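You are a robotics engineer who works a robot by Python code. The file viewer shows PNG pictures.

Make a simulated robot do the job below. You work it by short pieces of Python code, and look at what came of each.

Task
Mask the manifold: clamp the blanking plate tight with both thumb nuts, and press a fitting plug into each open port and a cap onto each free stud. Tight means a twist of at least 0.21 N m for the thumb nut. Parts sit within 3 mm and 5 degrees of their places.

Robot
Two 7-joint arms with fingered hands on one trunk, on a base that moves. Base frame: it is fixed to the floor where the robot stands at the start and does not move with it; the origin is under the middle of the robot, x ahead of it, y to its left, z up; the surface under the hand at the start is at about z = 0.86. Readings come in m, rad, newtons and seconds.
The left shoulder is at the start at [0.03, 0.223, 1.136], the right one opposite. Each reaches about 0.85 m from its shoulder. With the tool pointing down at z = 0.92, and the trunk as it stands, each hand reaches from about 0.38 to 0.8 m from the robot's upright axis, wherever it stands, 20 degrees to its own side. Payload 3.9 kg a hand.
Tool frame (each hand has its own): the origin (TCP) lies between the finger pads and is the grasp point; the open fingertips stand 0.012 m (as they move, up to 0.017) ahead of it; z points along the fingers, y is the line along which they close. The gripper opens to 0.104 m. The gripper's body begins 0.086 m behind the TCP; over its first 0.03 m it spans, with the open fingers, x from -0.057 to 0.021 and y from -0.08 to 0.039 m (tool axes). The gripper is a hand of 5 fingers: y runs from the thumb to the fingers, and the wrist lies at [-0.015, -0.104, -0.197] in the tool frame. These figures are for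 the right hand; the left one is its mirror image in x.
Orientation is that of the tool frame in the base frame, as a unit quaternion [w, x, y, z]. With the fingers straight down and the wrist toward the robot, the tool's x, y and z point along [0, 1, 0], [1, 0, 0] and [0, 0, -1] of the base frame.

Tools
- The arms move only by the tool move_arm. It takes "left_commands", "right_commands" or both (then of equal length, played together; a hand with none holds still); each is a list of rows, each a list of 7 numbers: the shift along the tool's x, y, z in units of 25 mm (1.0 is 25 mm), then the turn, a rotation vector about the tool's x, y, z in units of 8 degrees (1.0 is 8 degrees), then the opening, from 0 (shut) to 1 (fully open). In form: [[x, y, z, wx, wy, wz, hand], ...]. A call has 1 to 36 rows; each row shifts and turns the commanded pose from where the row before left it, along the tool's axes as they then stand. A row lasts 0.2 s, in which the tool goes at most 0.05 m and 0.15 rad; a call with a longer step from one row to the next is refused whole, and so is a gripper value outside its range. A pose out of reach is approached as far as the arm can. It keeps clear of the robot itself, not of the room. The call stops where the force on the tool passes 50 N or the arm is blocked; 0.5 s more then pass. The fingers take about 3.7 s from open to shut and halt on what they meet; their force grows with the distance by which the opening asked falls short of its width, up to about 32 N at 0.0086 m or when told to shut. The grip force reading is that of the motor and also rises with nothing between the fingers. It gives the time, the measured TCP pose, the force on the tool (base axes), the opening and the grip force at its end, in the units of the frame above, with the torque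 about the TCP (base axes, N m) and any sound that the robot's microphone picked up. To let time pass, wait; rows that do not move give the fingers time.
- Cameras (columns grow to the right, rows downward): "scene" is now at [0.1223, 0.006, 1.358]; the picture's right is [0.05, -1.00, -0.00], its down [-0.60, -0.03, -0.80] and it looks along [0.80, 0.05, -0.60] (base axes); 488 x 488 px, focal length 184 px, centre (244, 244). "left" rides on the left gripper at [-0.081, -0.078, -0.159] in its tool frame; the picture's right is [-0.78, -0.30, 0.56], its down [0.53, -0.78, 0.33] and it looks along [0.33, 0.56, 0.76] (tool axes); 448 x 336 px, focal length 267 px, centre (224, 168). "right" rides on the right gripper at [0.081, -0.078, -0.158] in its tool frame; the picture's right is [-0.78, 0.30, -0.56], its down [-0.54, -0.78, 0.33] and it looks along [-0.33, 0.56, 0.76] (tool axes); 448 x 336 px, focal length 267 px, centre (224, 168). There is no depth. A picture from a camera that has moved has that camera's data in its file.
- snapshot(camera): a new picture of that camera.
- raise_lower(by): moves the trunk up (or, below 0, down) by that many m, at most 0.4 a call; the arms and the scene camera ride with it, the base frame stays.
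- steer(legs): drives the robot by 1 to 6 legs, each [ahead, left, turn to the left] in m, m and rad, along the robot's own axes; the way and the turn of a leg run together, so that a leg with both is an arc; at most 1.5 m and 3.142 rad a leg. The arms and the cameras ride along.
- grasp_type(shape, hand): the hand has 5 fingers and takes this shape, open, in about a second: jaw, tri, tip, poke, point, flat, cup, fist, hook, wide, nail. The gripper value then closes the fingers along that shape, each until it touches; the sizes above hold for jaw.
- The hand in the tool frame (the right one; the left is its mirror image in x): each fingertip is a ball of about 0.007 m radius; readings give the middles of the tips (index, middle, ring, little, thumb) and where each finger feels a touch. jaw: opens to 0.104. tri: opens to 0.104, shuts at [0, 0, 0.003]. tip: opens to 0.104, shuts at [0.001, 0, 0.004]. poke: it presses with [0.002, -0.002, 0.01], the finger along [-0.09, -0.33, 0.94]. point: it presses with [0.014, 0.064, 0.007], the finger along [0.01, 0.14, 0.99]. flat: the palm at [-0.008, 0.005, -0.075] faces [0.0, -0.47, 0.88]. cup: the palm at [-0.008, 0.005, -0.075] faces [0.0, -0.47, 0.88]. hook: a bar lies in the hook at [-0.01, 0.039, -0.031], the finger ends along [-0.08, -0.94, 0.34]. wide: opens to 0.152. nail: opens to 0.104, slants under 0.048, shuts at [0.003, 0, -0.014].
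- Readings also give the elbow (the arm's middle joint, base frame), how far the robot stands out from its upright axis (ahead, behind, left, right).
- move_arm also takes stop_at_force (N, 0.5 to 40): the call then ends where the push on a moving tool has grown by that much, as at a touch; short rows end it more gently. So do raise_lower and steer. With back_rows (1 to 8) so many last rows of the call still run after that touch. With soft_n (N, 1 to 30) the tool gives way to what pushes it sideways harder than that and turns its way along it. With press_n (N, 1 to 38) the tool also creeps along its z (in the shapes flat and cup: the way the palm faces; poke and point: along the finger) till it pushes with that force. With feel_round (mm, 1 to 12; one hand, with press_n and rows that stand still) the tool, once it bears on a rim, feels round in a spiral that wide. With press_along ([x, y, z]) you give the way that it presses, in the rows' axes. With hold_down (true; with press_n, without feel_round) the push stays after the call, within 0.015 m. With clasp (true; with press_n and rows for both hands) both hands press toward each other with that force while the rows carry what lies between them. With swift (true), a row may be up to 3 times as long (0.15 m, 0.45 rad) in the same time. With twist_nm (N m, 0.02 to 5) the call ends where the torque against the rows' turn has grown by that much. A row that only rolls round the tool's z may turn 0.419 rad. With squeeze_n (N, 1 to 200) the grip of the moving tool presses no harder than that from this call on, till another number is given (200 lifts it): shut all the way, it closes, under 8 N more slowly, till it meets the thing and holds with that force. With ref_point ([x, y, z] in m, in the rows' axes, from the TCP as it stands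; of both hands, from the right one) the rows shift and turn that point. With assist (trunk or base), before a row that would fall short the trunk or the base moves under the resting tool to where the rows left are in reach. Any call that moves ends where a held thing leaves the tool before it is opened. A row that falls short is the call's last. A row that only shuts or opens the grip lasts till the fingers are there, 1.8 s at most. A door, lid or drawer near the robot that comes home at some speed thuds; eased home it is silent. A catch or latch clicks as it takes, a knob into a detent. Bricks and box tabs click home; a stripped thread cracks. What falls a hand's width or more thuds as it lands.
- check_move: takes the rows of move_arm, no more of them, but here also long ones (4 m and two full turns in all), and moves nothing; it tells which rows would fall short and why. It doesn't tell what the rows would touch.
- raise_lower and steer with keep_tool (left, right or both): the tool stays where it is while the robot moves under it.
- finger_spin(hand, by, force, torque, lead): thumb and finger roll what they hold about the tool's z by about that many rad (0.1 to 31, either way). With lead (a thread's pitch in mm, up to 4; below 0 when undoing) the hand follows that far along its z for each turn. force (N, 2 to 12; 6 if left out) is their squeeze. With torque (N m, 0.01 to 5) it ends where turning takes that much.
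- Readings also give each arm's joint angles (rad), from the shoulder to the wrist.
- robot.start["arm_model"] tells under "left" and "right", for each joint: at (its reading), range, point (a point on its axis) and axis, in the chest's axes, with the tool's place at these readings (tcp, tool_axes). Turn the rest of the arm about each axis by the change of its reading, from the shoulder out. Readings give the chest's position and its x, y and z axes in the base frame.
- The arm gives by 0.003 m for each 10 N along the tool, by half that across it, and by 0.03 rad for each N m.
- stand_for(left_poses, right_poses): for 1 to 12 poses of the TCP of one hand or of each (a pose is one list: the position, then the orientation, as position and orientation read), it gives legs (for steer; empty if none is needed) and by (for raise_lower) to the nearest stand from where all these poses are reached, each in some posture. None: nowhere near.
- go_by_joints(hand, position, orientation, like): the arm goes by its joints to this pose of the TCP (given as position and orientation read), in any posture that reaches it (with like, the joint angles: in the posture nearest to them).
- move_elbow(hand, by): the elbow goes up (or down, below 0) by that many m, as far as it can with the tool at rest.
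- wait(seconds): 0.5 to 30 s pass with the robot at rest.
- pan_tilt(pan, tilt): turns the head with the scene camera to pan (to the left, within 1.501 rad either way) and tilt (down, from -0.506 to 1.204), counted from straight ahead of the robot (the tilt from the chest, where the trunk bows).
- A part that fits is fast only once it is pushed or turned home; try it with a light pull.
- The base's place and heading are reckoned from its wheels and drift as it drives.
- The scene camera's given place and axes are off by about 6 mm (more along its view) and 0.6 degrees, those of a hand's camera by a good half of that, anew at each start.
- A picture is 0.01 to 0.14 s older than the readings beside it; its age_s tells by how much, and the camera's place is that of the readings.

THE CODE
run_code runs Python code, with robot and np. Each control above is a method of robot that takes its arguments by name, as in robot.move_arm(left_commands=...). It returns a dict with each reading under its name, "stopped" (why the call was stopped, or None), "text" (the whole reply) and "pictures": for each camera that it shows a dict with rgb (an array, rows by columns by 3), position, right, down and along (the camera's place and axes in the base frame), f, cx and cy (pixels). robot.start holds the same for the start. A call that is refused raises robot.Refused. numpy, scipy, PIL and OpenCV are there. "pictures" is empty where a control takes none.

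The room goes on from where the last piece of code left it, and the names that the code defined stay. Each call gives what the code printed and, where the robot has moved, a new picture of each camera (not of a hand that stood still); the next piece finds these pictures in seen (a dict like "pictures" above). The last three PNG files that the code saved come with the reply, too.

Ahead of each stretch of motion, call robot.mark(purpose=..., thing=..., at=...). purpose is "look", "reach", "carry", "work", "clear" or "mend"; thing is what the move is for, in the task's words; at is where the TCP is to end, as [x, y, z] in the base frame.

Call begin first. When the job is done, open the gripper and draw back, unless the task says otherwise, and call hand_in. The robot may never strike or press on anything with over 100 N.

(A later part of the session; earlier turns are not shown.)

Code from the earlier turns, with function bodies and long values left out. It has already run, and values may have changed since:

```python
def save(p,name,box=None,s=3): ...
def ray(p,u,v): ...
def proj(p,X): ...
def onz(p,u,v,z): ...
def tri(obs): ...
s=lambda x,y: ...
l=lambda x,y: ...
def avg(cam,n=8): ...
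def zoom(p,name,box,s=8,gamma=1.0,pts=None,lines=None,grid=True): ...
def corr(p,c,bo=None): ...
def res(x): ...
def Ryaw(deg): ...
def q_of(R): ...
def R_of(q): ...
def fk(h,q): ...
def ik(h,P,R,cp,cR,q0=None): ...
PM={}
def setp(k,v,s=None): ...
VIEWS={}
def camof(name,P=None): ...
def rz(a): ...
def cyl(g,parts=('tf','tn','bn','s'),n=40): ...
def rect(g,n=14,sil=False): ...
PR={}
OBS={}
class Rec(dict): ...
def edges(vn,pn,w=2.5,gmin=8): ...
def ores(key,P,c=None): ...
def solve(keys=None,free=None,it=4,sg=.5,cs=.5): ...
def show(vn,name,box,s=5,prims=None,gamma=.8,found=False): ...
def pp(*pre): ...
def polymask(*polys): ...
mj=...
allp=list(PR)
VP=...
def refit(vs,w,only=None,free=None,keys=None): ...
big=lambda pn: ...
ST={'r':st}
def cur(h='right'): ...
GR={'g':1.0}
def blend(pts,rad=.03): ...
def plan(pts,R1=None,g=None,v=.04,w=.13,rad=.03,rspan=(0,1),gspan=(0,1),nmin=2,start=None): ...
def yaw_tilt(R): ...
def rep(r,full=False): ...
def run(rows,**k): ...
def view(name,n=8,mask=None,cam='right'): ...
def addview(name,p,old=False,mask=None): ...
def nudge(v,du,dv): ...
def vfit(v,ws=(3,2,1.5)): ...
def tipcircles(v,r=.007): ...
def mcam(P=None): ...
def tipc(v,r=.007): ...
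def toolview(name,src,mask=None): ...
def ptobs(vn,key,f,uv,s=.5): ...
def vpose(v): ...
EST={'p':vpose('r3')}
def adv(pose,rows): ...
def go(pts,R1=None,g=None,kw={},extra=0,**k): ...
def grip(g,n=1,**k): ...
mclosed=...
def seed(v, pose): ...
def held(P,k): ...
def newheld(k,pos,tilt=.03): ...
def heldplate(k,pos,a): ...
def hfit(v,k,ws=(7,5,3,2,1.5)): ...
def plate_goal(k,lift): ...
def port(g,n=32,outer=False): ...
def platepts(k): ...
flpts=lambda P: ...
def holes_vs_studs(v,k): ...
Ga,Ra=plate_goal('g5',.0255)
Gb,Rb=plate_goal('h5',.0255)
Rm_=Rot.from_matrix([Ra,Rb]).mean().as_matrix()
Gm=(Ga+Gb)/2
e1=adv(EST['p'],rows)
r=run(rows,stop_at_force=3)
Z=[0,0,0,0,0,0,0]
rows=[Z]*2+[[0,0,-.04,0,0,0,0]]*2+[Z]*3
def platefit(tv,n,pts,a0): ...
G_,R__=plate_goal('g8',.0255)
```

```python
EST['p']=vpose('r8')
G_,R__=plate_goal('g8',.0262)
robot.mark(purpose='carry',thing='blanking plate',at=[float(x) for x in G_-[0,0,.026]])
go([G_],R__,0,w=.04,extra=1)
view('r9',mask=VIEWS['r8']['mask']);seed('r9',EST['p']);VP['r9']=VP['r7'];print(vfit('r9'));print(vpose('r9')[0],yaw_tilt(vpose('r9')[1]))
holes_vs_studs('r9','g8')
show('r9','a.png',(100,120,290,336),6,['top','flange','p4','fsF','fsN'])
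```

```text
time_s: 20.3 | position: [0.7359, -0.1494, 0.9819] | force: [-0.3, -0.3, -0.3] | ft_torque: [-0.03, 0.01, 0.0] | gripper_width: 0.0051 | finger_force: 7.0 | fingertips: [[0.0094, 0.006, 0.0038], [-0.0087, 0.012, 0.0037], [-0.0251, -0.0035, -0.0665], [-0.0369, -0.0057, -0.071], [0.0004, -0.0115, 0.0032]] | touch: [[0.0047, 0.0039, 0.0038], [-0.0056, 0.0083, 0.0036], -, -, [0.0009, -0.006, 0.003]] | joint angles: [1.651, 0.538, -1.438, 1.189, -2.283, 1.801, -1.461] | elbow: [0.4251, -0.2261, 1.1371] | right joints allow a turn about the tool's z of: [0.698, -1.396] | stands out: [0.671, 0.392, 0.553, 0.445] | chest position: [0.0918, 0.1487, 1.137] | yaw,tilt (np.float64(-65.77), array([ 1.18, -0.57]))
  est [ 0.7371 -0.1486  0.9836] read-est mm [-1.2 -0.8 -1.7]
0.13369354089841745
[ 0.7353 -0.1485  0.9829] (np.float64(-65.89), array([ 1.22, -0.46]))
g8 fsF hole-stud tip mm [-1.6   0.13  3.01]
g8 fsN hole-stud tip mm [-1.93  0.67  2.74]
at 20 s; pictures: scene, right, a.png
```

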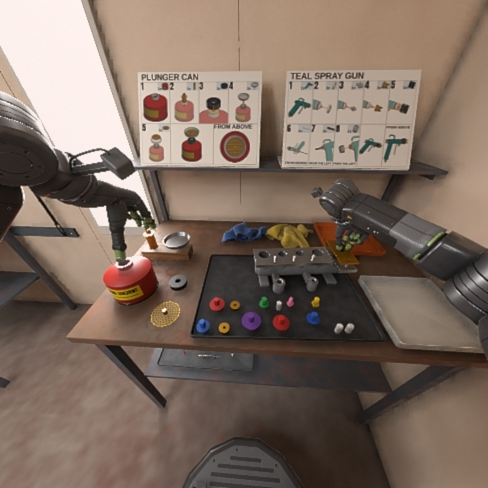

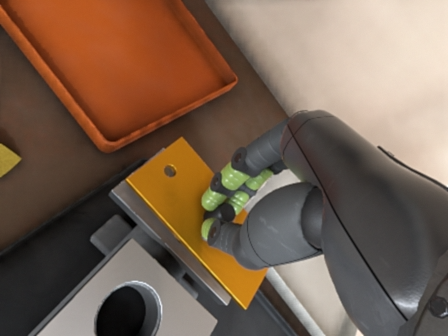

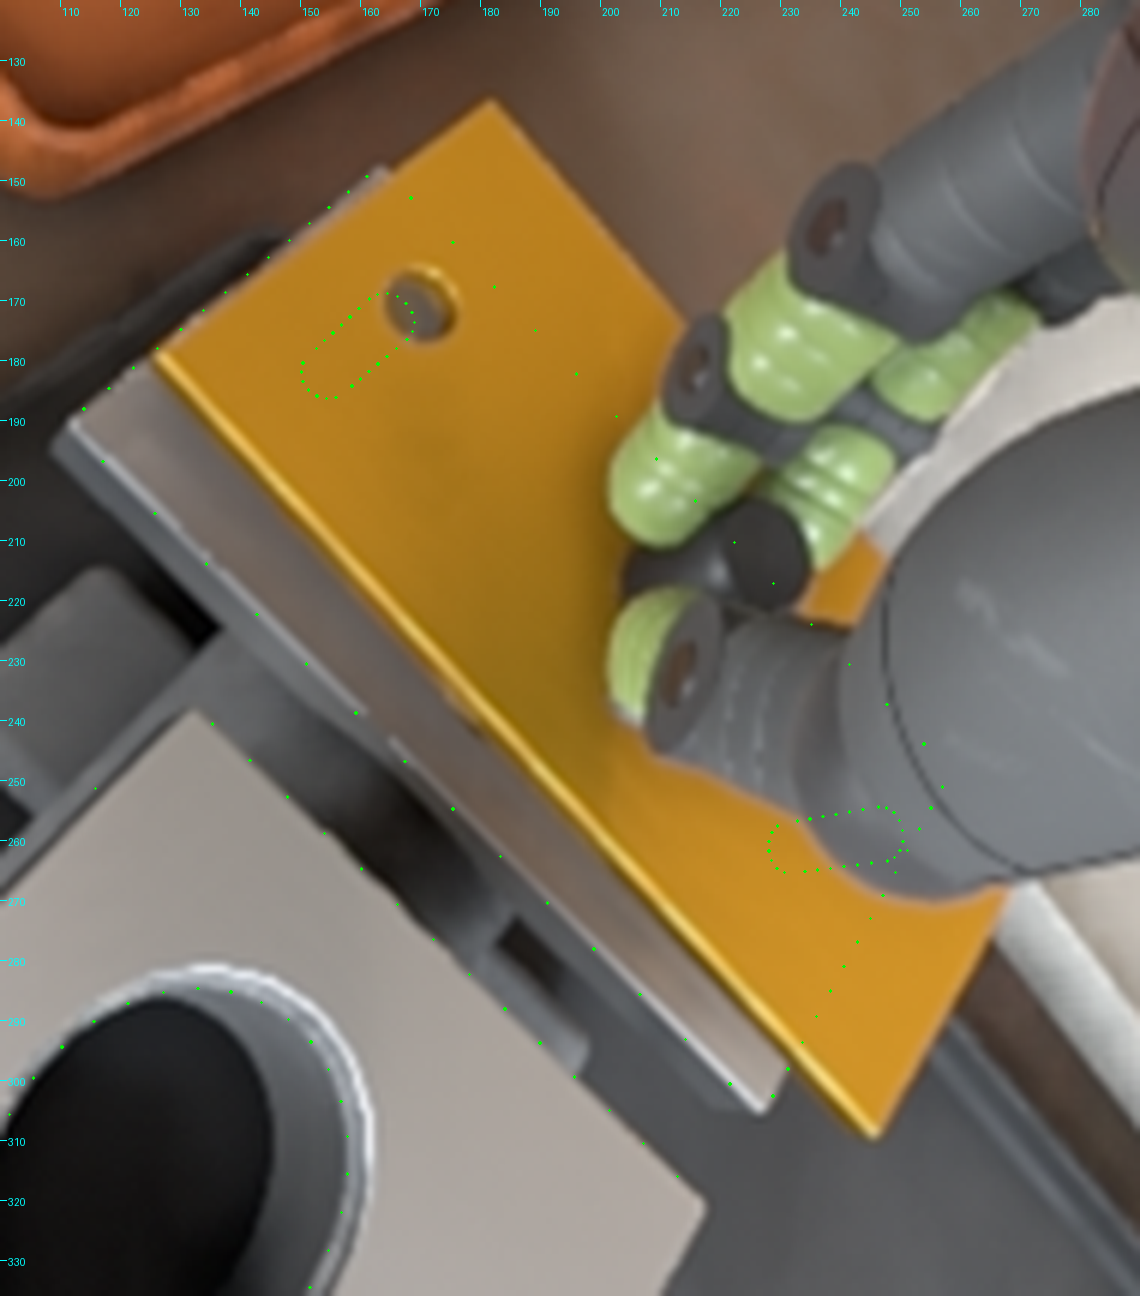

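```python
toolview('T9','r9',mclosed)
platefit('T9','9',[(181.7,136.5),(126.7,178.8),(245.8,309.3),(170.7,170.7),(227.5,212.5)],2.8)
holes_vs_studs('r9','g9')
G_,R__=plate_goal('g9',.0255);print(G_,yaw_tilt(R__))
print(proj(camof('r9'),flpts(PM))-[(163.8,147.3),(111.5,190.3),(227,305.5)])
# flange corners as point observations in the close views
ptobs('r5','flc',flpts,[(158.5,149.7),(107.8,193.5),(221.2,302.3)],.3)
ptobs('r9','flc',flpts,[(163.8,147.3),(111.5,190.3),(227,305.5)],.3)
ptobs('r6','flc',lambda P:flpts(P)[1:],[(117.8,185.7),(222.8,313.3)],.3)
WK=lambda:[k for k in OBS if not k[0].startswith('T') or k[1]=='tips']
print(solve(WK()));pp('f.','fs','right','m.')
platefit('T9','9',[(181.7,136.5),(126.7,178.8),(245.8,309.3),(170.7,170.7),(227.5,212.5)],2.8)
holes_vs_studs('r9','g9');print(vpose('r9')[0],yaw_tilt(vpose('r9')[1]))
G_,R__=plate_goal('g9',.0255);print(G_,yaw_tilt(R__))
show('r8','a.png',(150,150,190,190),22,['fsF'],gamma=.6);show('r9','b.png',(150,150,190,190),22,['fsF'],gamma=.6)
```

```text
g9.x=-3.5(0.1)  g9.y=2.6(0.2)  g9.z=17.7(0.3)  g9.rx=-4.4(8.3)  g9.ry=-18.5(9.5)  g9.a=2802.6(3.3)
[ 0.15  0.08 -0.22 -0.21 -0.02 -0.14 -0.08  0.29  0.2   0.02]
g9 fsF hole-stud tip mm [-1.55 -1.17  3.  ]
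g9 fsN hole-stud tip mm [-2.22  2.88  2.57]
[ 0.7372 -0.1494  0.9831] (np.float64(-63.64), array([0.84, 0.7 ]))
[[-0.1612  0.4179]
 [-0.4743  0.6723]
 [-0.2141  0.3958]]
0.1330628336740744
f.x=736.0(0.5)  f.y=-153.5(0.6)  f.z=935.1(0.9)  f.hx=65.3(0.2)  f.hy=30.3(0.1)  f.r=20.3(0.1)  f.dz=0.4(0.2)  f.cx=65.0(0.2)  f.cy=29.9(0.1)
fs.r=3.5(0.1)  fs.h=22.6(0.2)  fsN.u=-48.0(0.5)  fsN.w=-0.5(0.3)  fsF.u=48.0(0.5)  fsF.w=-0.1(0.2)
right.c0=0.7(0.4)  right.c1=1.9(0.5)  right.c2=2.6(1.1)  right.c3=-3.6(1.6)  right.c4=-2.0(1.4)  right.c5=1.3(1.8)
m.x=705.7(0.6)  m.y=21.1(0.7)  m.z=958.4(0.9)  m.a=120.8(2.3)  m.hx=41.7(0.1)  m.hy=126.4(0.3)  m.dz=0.5(0.2)
g9.x=-3.7(0.1)  g9.y=2.6(0.2)  g9.z=18.0(0.3)  g9.rx=-3.8(8.3)  g9.ry=-19.0(9.5)  g9.a=2802.2(3.3)
[ 0.15  0.07 -0.23 -0.22 -0.02 -0.14 -0.08  0.3   0.2   0.02]
g9 fsF hole-stud tip mm [-1.63 -1.08  2.67]
g9 fsN hole-stud tip mm [-2.26  2.99  2.31]
[ 0.736  -0.1488  0.9822] (np.float64(-65.85), array([ 1.21, -0.46]))
[ 0.7378 -0.1498  0.9826] (np.float64(-63.63), array([0.88, 0.68]))
at 20 s; pictures: a.png, b.png
```

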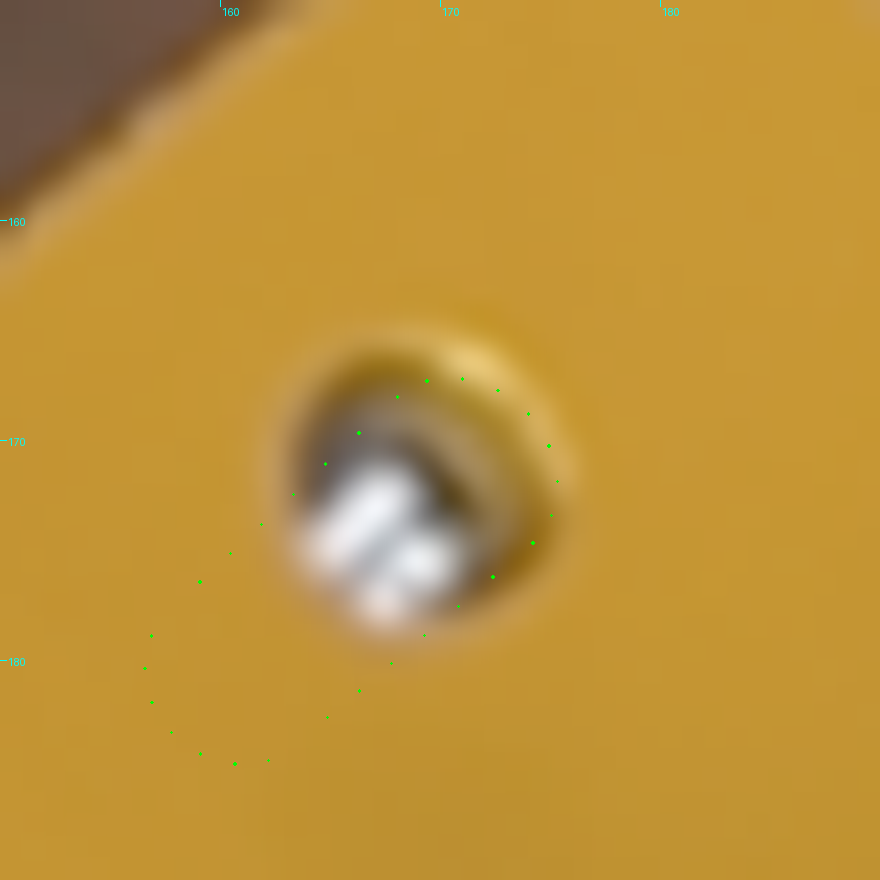

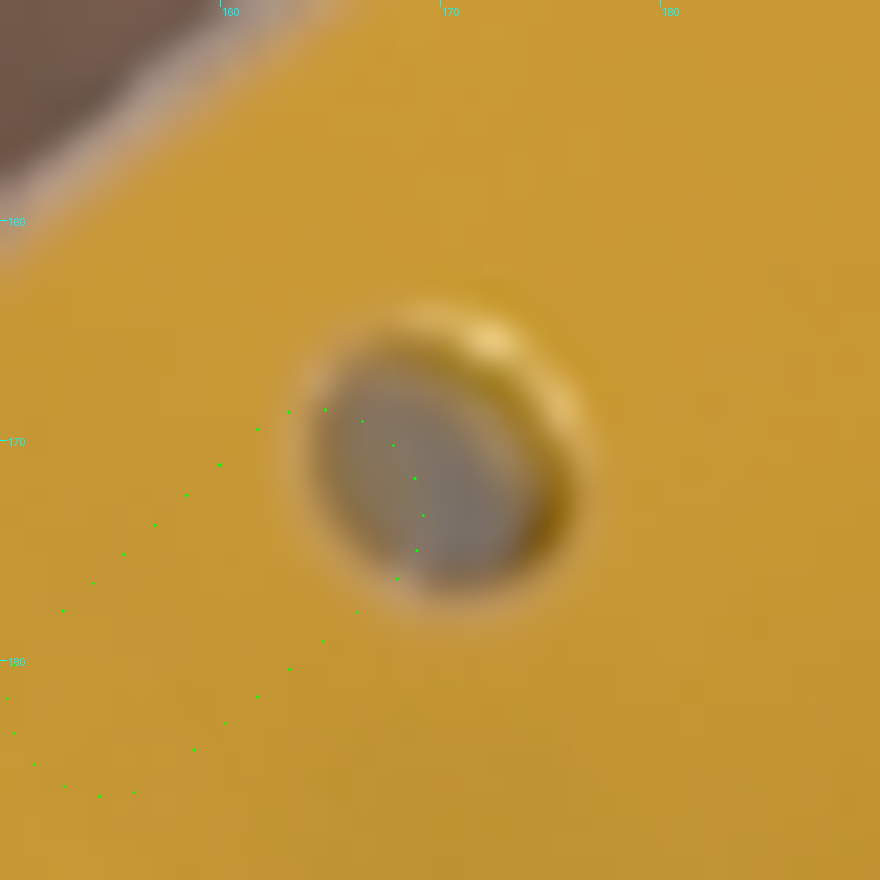

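```python
EST['p']=vpose('r9')
R__=rz(np.radians(1.9))@EST['p'][1]
G_=EST['p'][0]+[.0019,-.0008,.0012]
go([G_],R__,0,extra=2)
view('r10',mask=VIEWS['r8']['mask']);seed('r10',EST['p']);VP['r10']=VP['r7'];print(vfit('r10'));print(vpose('r10')[0],yaw_tilt(vpose('r10')[1]))
holes_vs_studs('r10','g9')
show('r10','a.png',(100,120,290,336),6,['top','flange','p4','fsF','fsN'])
```

```text
time_s: 21.2 | position: [0.7372, -0.1511, 0.9832] | force: [0.5, 0.0, -1.0] | mean force: [0.05, 0.13, -0.89] | ft_torque: [-0.01, 0.04, -0.02] | gripper_width: 0.0051 | finger_force: 7.2 | fingertips: [[0.0094, 0.006, 0.0038], [-0.0087, 0.012, 0.0037], [-0.0251, -0.0035, -0.0665], [-0.0369, -0.0057, -0.071], [0.0004, -0.0115, 0.0032]] | touch: [[0.0055, 0.0043, 0.0045], [-0.0061, 0.008, 0.0038], -, -, [0.0003, -0.0056, 0.0031]] | joint angles: [1.653, 0.545, -1.44, 1.19, -2.281, 1.782, -1.491] | elbow: [0.423, -0.2263, 1.1415] | right joints allow a turn about the tool's z of: [0.698, -1.396] | stands out: [0.674, 0.392, 0.553, 0.447] | chest position: [0.0919, 0.1487, 1.137] | yaw,tilt (np.float64(-64.13), array([ 1.07, -0.58]))
  est [ 0.7379 -0.1496  0.9834] read-est mm [-0.7 -1.5 -0.2]
0.12667979850668987
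[ 0.7382 -0.1497  0.9838] (np.float64(-64.05), array([ 1.18, -0.57]))
g9 fsF hole-stud tip mm [ 0.53 -0.57  4.28]
g9 fsN hole-stud tip mm [0.19 0.48 4.01]
at 21 s; pictures: scene, a.png
```

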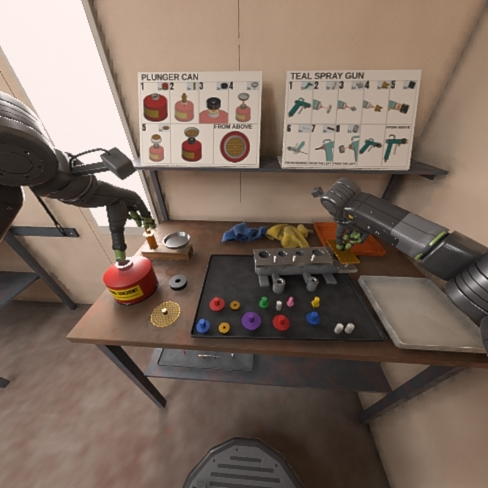

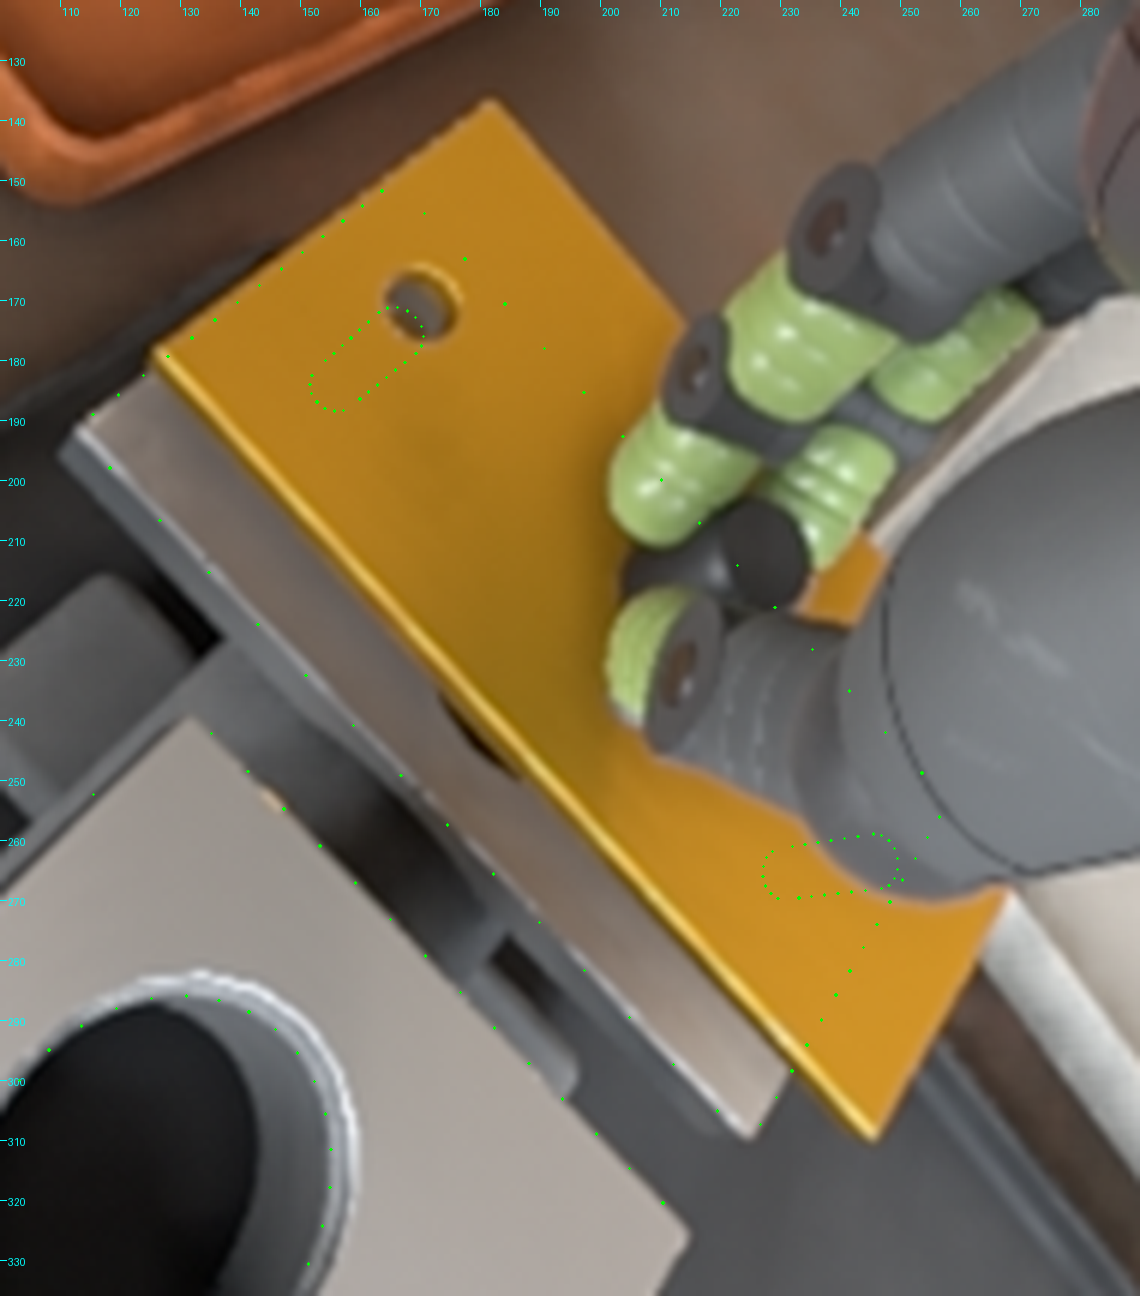

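```python
EST['p']=vpose('r10')
R__=rz(np.radians(.55))@EST['p'][1];Gm=EST['p'][0]+[-.0003,0,-.0005]
rows=plan([Gm],R__,0,start=EST['p'])
e1=adv(EST['p'],rows);rows+=plan([Gm-[0,0,.009]],R__,0,start=e1,v=.0016)
e1=adv(EST['p'],rows);rows+=plan([Gm-[0,0,.029]],R__,0,start=e1,v=.004)
r=run(rows,stop_at_force=3.5)
EST['p']=cur() if r['stopped'] else adv(EST['p'],rows)
view('r11',mask=VIEWS['r8']['mask'])
show('r11','a.png',(100,120,290,336),6,['top','flange','p4','fsF','fsN'])
```

```text
time_s: 25.3 | position: [0.7392, -0.1496, 0.9569] | force: [0.2, -0.5, 0.3] | ft_torque: [0.02, 0.03, -0.01] | gripper_width: 0.0051 | finger_force: 7.8 | fingertips: [[0.0094, 0.006, 0.0038], [-0.0095, 0.013, 0.0035], [-0.0251, -0.0035, -0.0665], [-0.0369, -0.0057, -0.071], [0.001, -0.0107, 0.003]] | touch: [[0.0055, 0.0046, 0.0042], [-0.0061, 0.0088, 0.0043], -, -, [-0.0001, -0.0052, 0.0038]] | joint angles: [1.613, 0.55, -1.456, 1.199, -2.293, 1.744, -1.466] | elbow: [0.4186, -0.2308, 1.1276] | right joints allow a turn about the tool's z of: [0.873, -1.396] | stands out: [0.674, 0.392, 0.553, 0.448] | chest position: [0.0917, 0.1486, 1.137] | stopped in row 17 (right hand): the force on the tool changed by as much as was asked; the commanded pose now lies on the row's line, as far along as the tool got | yaw,tilt (np.float64(-63.66), array([ 1.07, -0.57]))
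at 25 s; pictures: scene, right, a.png
```

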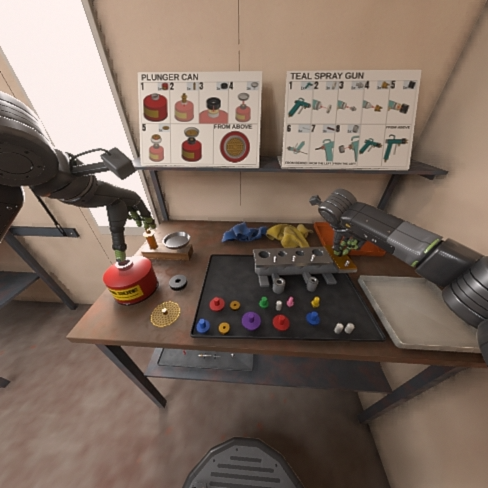

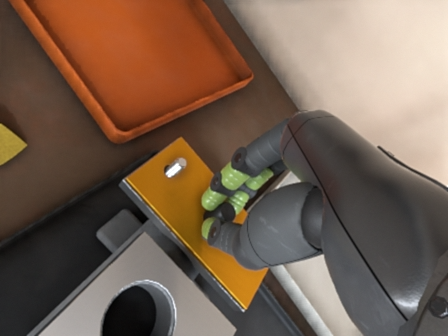

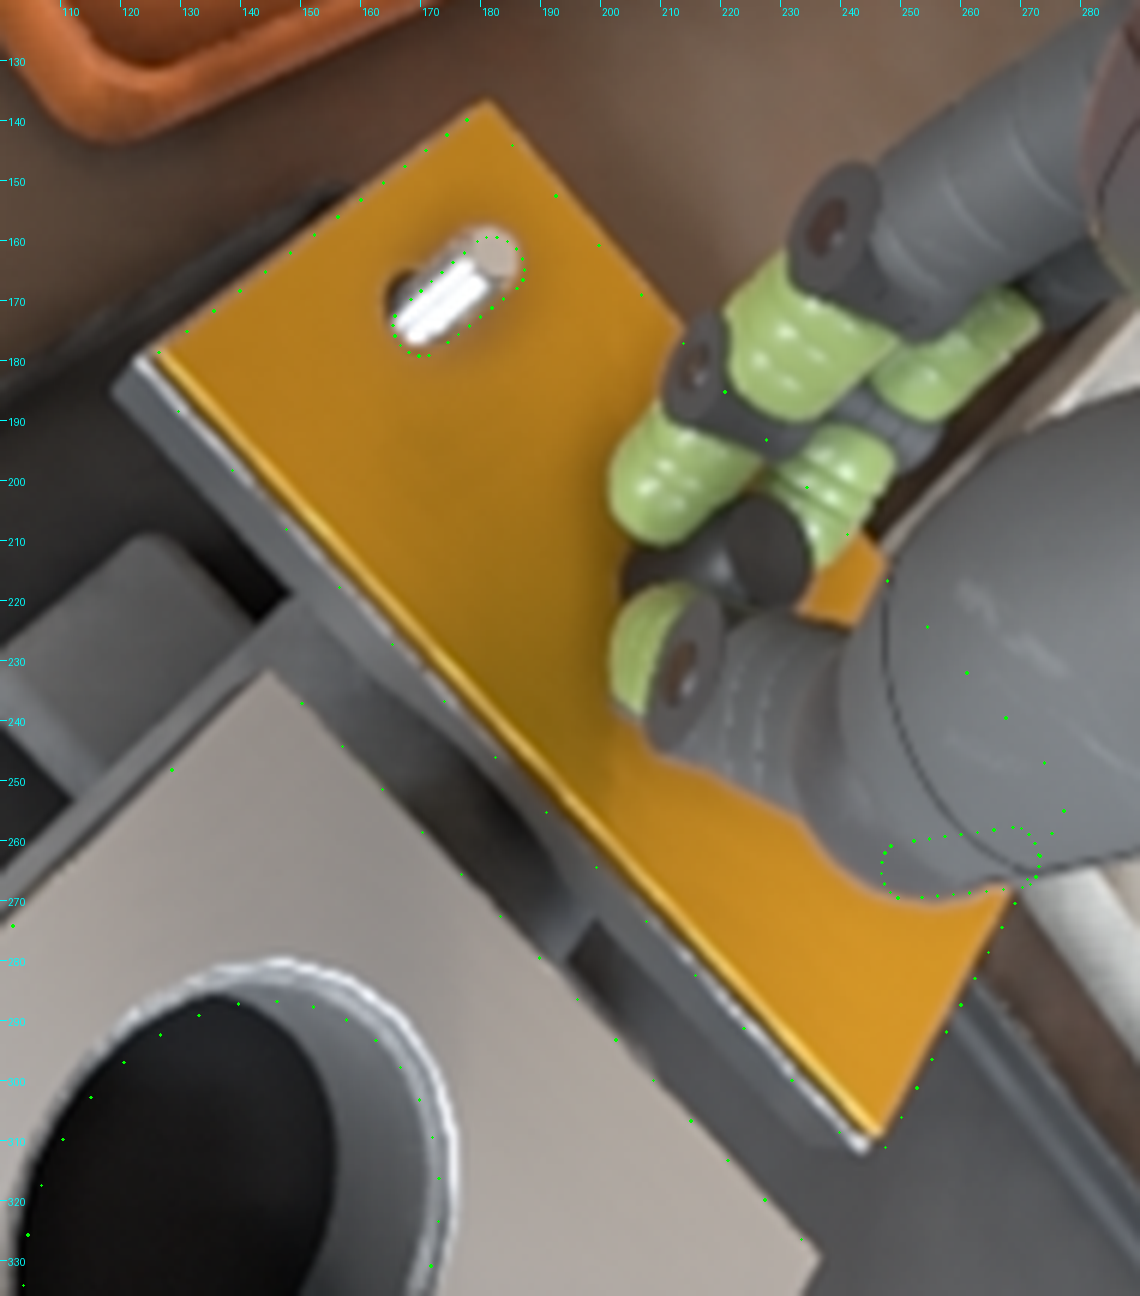

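```python
VP['r11']=['top','p4'];ptobs('r11','flc',lambda P:flpts(P)[1:],[(122.8,179.6),(243.7,312.0)],.3);print(vfit('r11'));print(vpose('r11')[0],yaw_tilt(vpose('r11')[1]))
EST['p']=vpose('r11');p0=EST['p'][0]
robot.mark(purpose='clear',thing='blanking plate',at=[.69,-.07,1.035])
rows=[[0,0,0,0,0,0,.28]];GR['g']=.28
rows+=plan([p0+[0,0,.075],[.69,-.07,1.035]],Ryaw(-35),.5,start=EST['p'],rspan=(.3,1),gspan=(.3,1),v=.035)
run(rows);EST['p']=adv(EST['p'],rows)
robot.mark(purpose='reach',thing='thumb nut',at=[PM['nut1.x'],PM['nut1.y'],PM['nut.z']])
rep(robot.grasp_type(shape='tip',hand='right'));GR['g']=1
view('r12',mask=mj);seed('r12',EST['p'])
show('r12','a.png',(0,0,448,336),3,[k for k in allp if k not in('plate','hole1','hole2','knob')]+['fsN','fsF'])
```

```text
0.14196055963084436
[ 0.7382 -0.1495  0.9576] (np.float64(-63.61), array([ 1.01, -0.47]))
time_s: 29.2 | position: [0.6896, -0.0713, 1.0355] | force: [0.4, -0.1, 0.5] | ft_torque: [0.0, 0.02, 0.0] | gripper_width: 0.051 | finger_force: 0.1 | fingertips: [[0.0092, 0.033, 0.0036], [-0.0094, 0.0328, 0.0045], [-0.0259, -0.007, -0.0551], [-0.0363, -0.0096, -0.0625], [-0.0009, -0.0336, 0.003]] | joint angles: [1.731, 0.637, -1.393, 1.567, -2.159, 1.742, -1.721] | elbow: [0.4037, -0.2541, 1.1631] | right joints allow a turn about the tool's z of: [1.571, -1.047] | stands out: [0.645, 0.392, 0.553, 0.474] | chest position: [0.0915, 0.1489, 1.137] | yaw,tilt (np.float64(-34.82), array([0.2 , 0.11]))
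time_s: 30.1 | position: [0.6896, -0.0715, 1.0355] | force: [0.3, 0.0, 0.0] | ft_torque: [-0.01, 0.0, 0.01] | gripper_width: 0.0914 | finger_force: 0.0 | fingertips: [[0.0014, 0.0581, 0.0017], [-0.0085, -0.0044, -0.0448], [-0.0259, -0.007, -0.0551], [-0.0363, -0.0096, -0.0625], [0.0004, -0.0588, 0.0025]] | joint angles: [1.731, 0.637, -1.393, 1.567, -2.159, 1.742, -1.721] | elbow: [0.4037, -0.2541, 1.1631] | stands out: [0.648, 0.392, 0.553, 0.474] | chest position: [0.0915, 0.1489, 1.137] | yaw,tilt (np.float64(-34.82), array([0.2 , 0.11]))
at 31 s; pictures: scene, right, a.png
```

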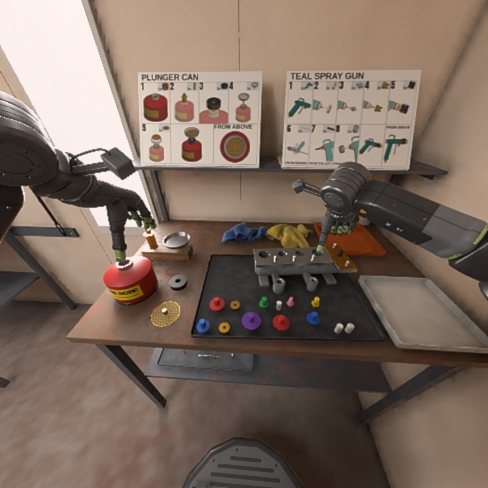

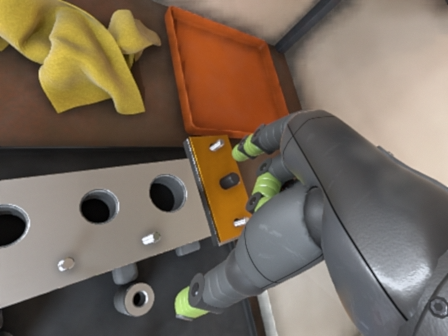

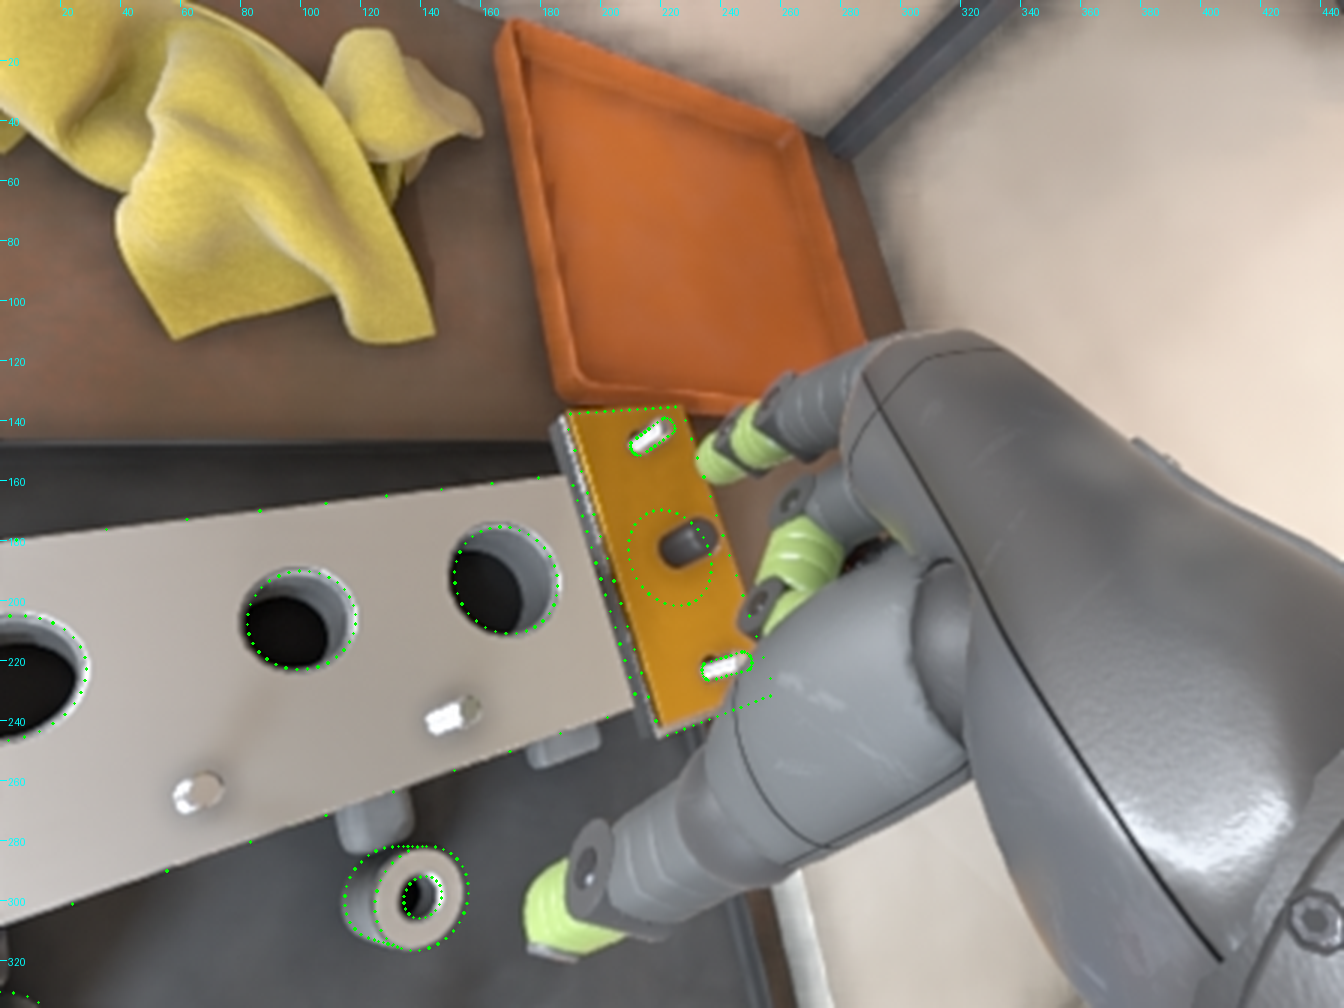

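```python
VP['r12']=['top','p2','p3','p4','b2','b2i','p2o','p3o','p4o'];print(vfit('r12'))
print(solve(WK()));pp('nut','right','ch')
EST['p']=vpose('r12')
N=np.array([PM['nut2.x'],PM['nut2.y'],PM['nut.z']])
robot.mark(purpose='reach',thing='thumb nut',at=[float(x) for x in N])
pts=[N+[.02,-.02,.115],N+[0,0,.028]]
print(robot.check_move(right_commands=plan(pts,Ryaw(10),.48,start=EST['p'],rad=.07,rspan=(0,.85)))['text'])
go(pts,Ryaw(10),.48,rad=.07,rspan=(0,.85),gspan=(0,.9))
view('r13',mask=VIEWS['r2']['mask']|VIEWS['r3']['mask']);seed('r13',EST['p'])
gone={'plate','hole1','hole2','knob','flport'}
def rest(): return [k for k in allp if k not in gone]
show('r13','a.png',(0,0,448,336),3,rest())
```

```text
0.3898476206028435
0.137454540764254
nut.z=880.2(1.5)  nut.r=14.4(0.1)  nut.ri=3.9(0.2)  nut1.x=553.9(1.1)  nut1.y=199.7(0.9)  nut2.x=481.0(1.1)  nut2.y=221.5(1.0)
right.c0=0.7(0.4)  right.c1=1.9(0.4)  right.c2=2.6(1.1)  right.c3=-3.8(1.5)  right.c4=-1.9(1.3)  right.c5=1.5(1.8)
ch=0.8(0.1)
every row is in reach
right fingertips at the last pose, as now bent (base frame): [[0.538, 0.23, 0.903], [0.478, 0.211, 0.952], [0.478, 0.195, 0.96], [0.478, 0.183, 0.967], [0.421, 0.211, 0.903]]
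time_s: 34.9 | position: [0.4784, 0.2208, 0.9041] | force: [-0.2, 0.2, 0.0] | ft_torque: [-0.02, 0.0, -0.02] | gripper_width: 0.0492 | finger_force: 0.0 | fingertips: [[0.0004, 0.0312, 0.0029], [-0.0076, -0.0043, -0.0466], [-0.0259, -0.007, -0.0551], [-0.036, -0.0083, -0.0623], [0.0006, -0.0334, 0.0023]] | joint angles: [1.583, 0.155, -1.628, 2.049, -2.292, 1.641, -1.429] | elbow: [0.4541, -0.1081, 1.115] | right joints allow a turn about the tool's z of: [5.411, -1.222] | stands out: [0.503, 0.392, 0.554, 0.315] | chest position: [0.0917, 0.1494, 1.1383] | yaw,tilt (np.float64(9.98), array([-0.15, -0.18]))
  est [0.481  0.2215 0.9082] read-est mm [-2.6 -0.7 -4.1]
at 35 s; pictures: scene, right, a.png
```

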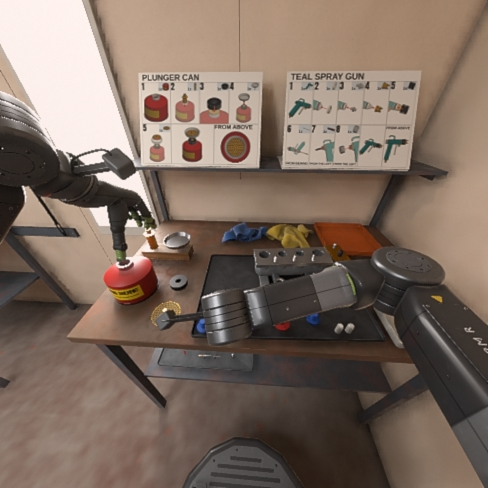

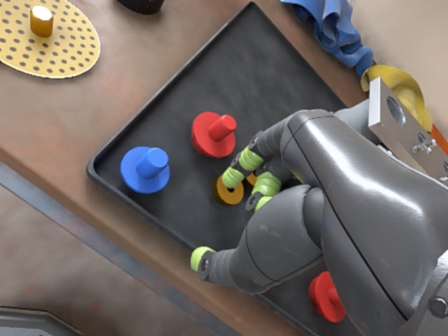

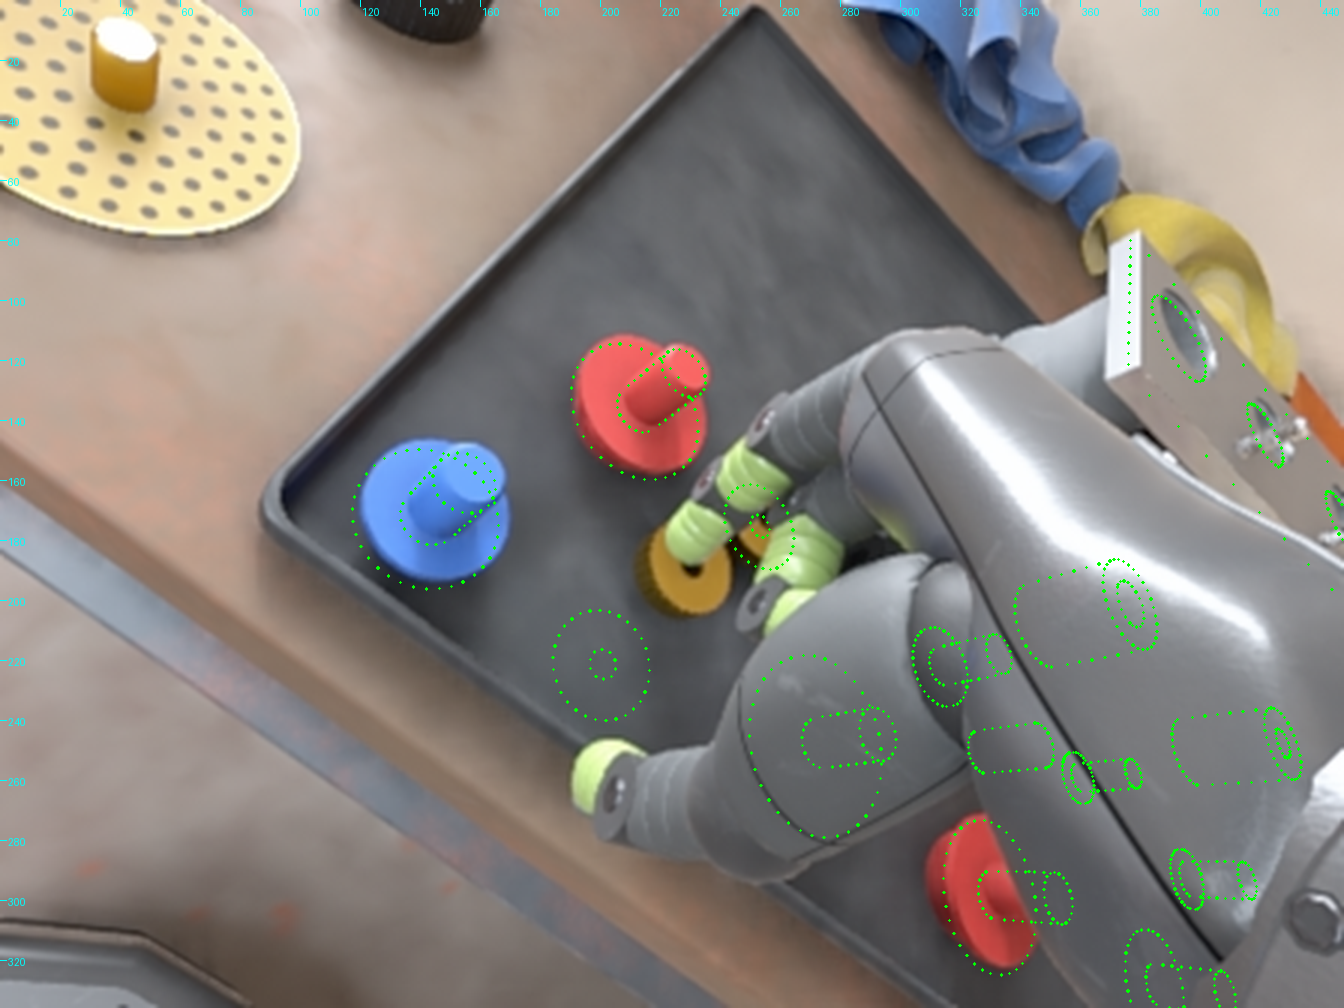

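```python
print(ST['r']['text'])
VIEWS['r13']['mask']=polymask([(219,178),(236,148),(252,128),(285,110),(320,105),(448,180),(448,336),(352,336),(345,305),(328,268),(318,264),(255,298),(198,283),(188,262),(196,244),(235,246),(243,200),(258,172),(245,172),(233,191)])
VP['r13']=['redLF','redLS','blueLF','blueLS','top','p1','redMF']
nudge('r13',3,-3);print(vfit('r13'))
for w in (2,1.5): print(refit(['r13'],w,keys=WK()))
print(vpose('r13')[0],yaw_tilt(vpose('r13')[1]),VIEWS['r13']['p']['Rt'].T@(VIEWS['r13']['p']['position']-VIEWS['r13']['p']['tcp']))
X=onz(camof('r13'),230.7,189.5,PM['nut.z']);print(X);pp('nut','redL','blueL','purple','redM')
sc=avg('scene',6);zoom(sc,'b.png',(150,230,400,360),5,.8)
show('r13','a.png',(185,105,285,225),9,['redLF','redLS','nut1'],gamma=.6)
```

```text
time_s: 34.9
left_position: [0.5244, 0.3986, 1.1341]
left_orientation: [0.0, 0.707, 0.707, -0.002]
left_force: [0.2, 0.4, -0.1]
left_ft_torque: [0.02, 0.01, 0.05]
left_gripper_width: 0.1039
left_finger_force: 0.0
left_shape: jaw
left_fingertips: [[-0.0059, 0.0581, 0.0032], [0.0108, 0.0593, 0.0041], [0.0282, 0.0602, 0.0004], [0.0427, 0.0566, -0.0187], [0.0005, -0.0593, 0.002]]
left_joint angles: [1.538, 0.904, -0.689, 2.082, 1.288, -1.984, 0.918]
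left_elbow: [0.3385, 0.6227, 1.1282]
right_position: [0.4784, 0.2208, 0.9041]
right_orientation: [0.0, 0.643, 0.766, -0.002]
right_force: [-0.2, 0.2, 0.0]
right_ft_torque: [-0.02, 0.0, -0.02]
right_gripper_width: 0.0492
right_finger_force: 0.0
right_shape: tip
right_fingertips: [[0.0004, 0.0312, 0.0029], [-0.0076, -0.0043, -0.0466], [-0.0259, -0.007, -0.0551], [-0.036, -0.0083, -0.0623], [0.0006, -0.0334, 0.0023]]
right_joint angles: [1.583, 0.155, -1.628, 2.049, -2.292, 1.641, -1.429]
right_elbow: [0.4541, -0.1081, 1.115]
right joints allow a turn about the tool's z of: [5.411, -1.222]
trunk travel left (down, up): [-0.253, 0.139]
robot x, y, heading: [0.098, 0.1483, 0.005]
stands out: [0.503, 0.392, 0.554, 0.315]
chest position: [0.0917, 0.1494, 1.1383]
chest axes: [[0.9974, 0.0036, -0.0716], [-0.0037, 1.0, -0.0017], [0.0716, 0.0019, 0.9974]]
head pan, tilt: [0.054, 0.574]
0.43494972937451365
0.14753910408656
0.14724616832681012
[0.4786 0.2219 0.9055] (np.float64(10.0), array([-0.07, -0.24])) [ 0.082  -0.0781 -0.1605]
[0.5198 0.2137 0.8789]
nut.z=878.9(1.1)  nut.r=14.4(0.1)  nut.ri=3.9(0.2)  nut1.x=554.8(0.8)  nut1.y=199.4(0.8)  nut2.x=481.7(0.9)  nut2.y=221.2(0.8)
redL.x=554.2(0.9)  redL.y=254.3(0.8)  redL.zt=903.4(1.0)  redL.zf=879.8(1.0)  redL.rf=22.5(0.1)  redL.rs=7.5(0.1)
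blueL.x=481.9(0.9)  blueL.y=279.7(0.9)  blueL.zt=902.9(1.1)  blueL.zf=879.4(1.1)  blueL.rf=17.9(0.1)  blueL.rs=7.0(0.1)
purple.x=507.5(0.8)  purple.y=148.7(0.7)  purple.zt=903.0(1.6)  purple.zf=879.8(1.3)  purple.rf=26.5(0.1)  purple.rs=7.3(0.2)
redM.x=507.1(0.6)  redM.y=65.1(0.6)  redM.zt=903.2(1.2)  redM.zf=880.2(1.0)  redM.rf=22.6(0.1)  redM.rs=7.1(0.1)
at 35 s; pictures: b.png, a.png
```

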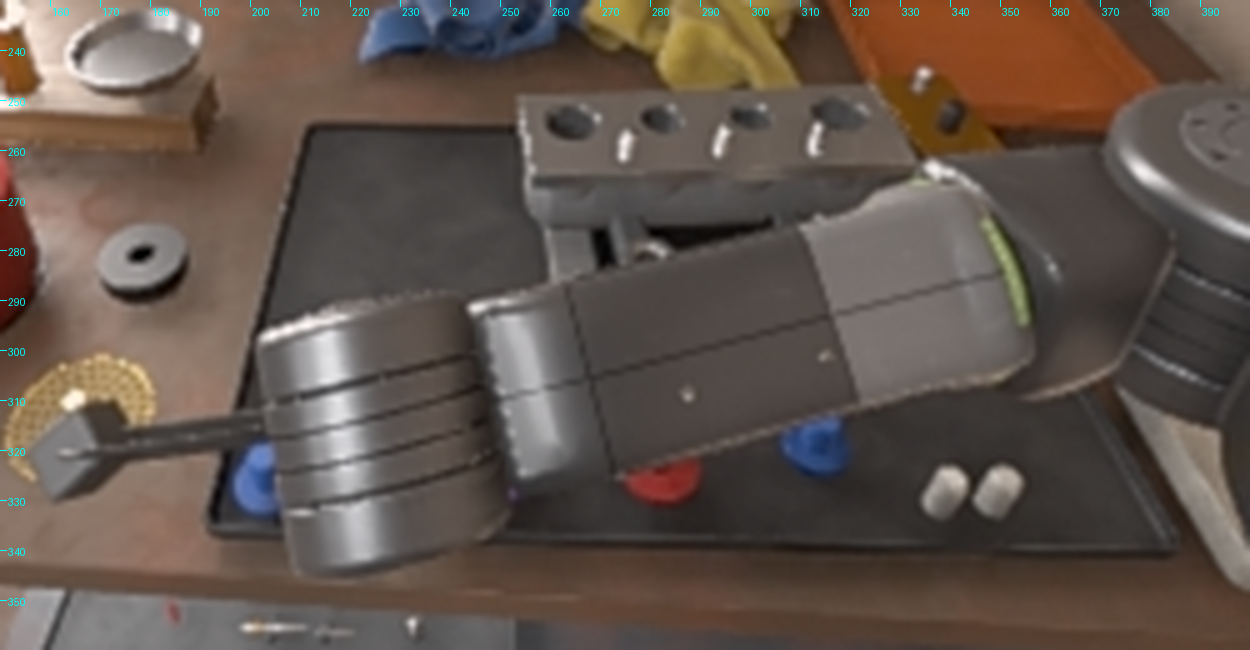

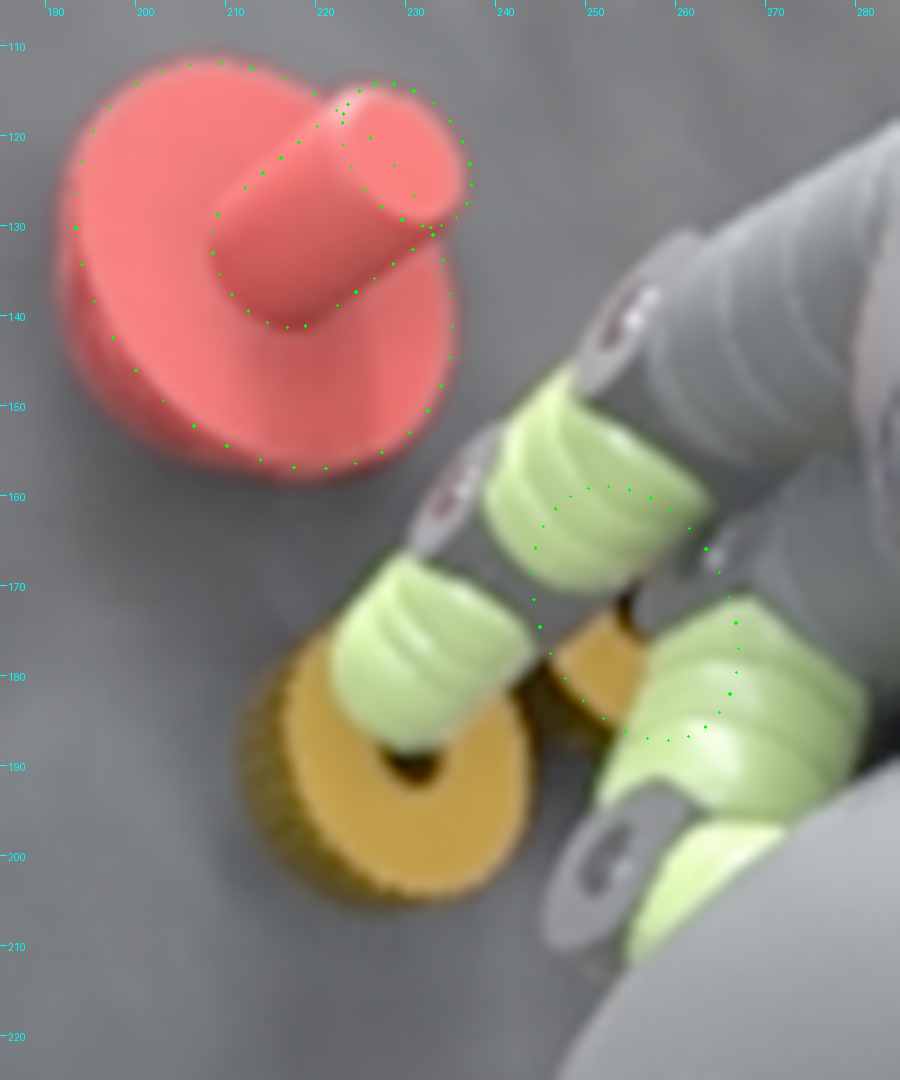

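```python
setp('nut3.x',.521,.01);setp('nut3.y',.214,.01)
k='nut3';PR[k]=cyl(lambda P,k=k:(P[k+'.x'],P[k+'.y'],P['nut.z'],P['nut.z'],P['nut.r']),('tf','tn'),30);PR[k+'i']=cyl(lambda P,k=k:(P[k+'.x'],P[k+'.y'],P['nut.z'],P['nut.z'],P['nut.ri']),('tf','tn'),12)
allp+=['nut3','nut3i'];gone|={'nut2','nut2i'};VP['r13']+=['nut3']
for w in (2.5,1.5): refit(['r13'],w,keys=WK())
pp('nut','cap')
EST['p']=vpose('r13');N=np.array([PM['nut1.x'],PM['nut1.y'],PM['nut.z']])
robot.mark(purpose='reach',thing='thumb nut',at=[float(x) for x in N])
go([N+[-.01,.003,.034],N+[0,0,.022]],Ryaw(30),.42,v=.02,w=.09,extra=1)
mtip=polymask([(216,182),(236,148),(252,128),(285,110),(320,105),(448,180),(448,336),(352,336),(345,305),(328,268),(318,264),(255,295),(198,280),(190,258),(197,240),(235,243),(243,200),(258,175),(245,175),(231,195)])
view('r14',mask=mtip);seed('r14',EST['p'])
show('r14','a.png',(60,60,360,336),4,rest())
```

```text
nut.z=878.9(1.1)  nut.r=14.4(0.1)  nut.ri=3.9(0.2)  nut1.x=554.8(0.8)  nut1.y=199.4(0.8)  nut2.x=481.7(0.9)  nut2.y=221.2(0.8)  nut3.x=520.8(0.9)  nut3.y=214.4(0.8)
cap.z=890.0(0.9)  cap.h=24.8(0.3)  cap.r=7.8(0.0)  capA.x=500.5(0.5)  capA.y=-90.0(0.5)  capB.x=503.3(0.5)  capB.y=-119.3(0.5)  capC.x=561.8(0.5)  capC.y=66.3(0.6)
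time_s: 36.7 | position: [0.5584, 0.1969, 0.9003] | force: [0.7, 0.4, 1.4] | ft_torque: [-0.04, -0.02, 0.0] | gripper_width: 0.0432 | finger_force: 0.1 | fingertips: [[-0.0001, 0.0291, 0.0044], [-0.0082, -0.004, -0.0484], [-0.0257, -0.0068, -0.0557], [-0.0373, -0.0079, -0.0616], [-0.0003, -0.0299, 0.0031]] | joint angles: [1.593, 0.358, -1.635, 1.895, -2.229, 1.199, -1.988] | elbow: [0.445, -0.1708, 1.1166] | right joints allow a turn about the tool's z of: [5.76, -0.698] | stands out: [0.51, 0.392, 0.554, 0.375] | chest position: [0.0911, 0.1504, 1.1376] | yaw,tilt (np.float64(30.0), array([ 0.1 , -0.06]))
  est [0.5548 0.1994 0.9009] read-est mm [ 3.6 -2.5 -0.6]
at 37 s; pictures: scene, right, a.png
```

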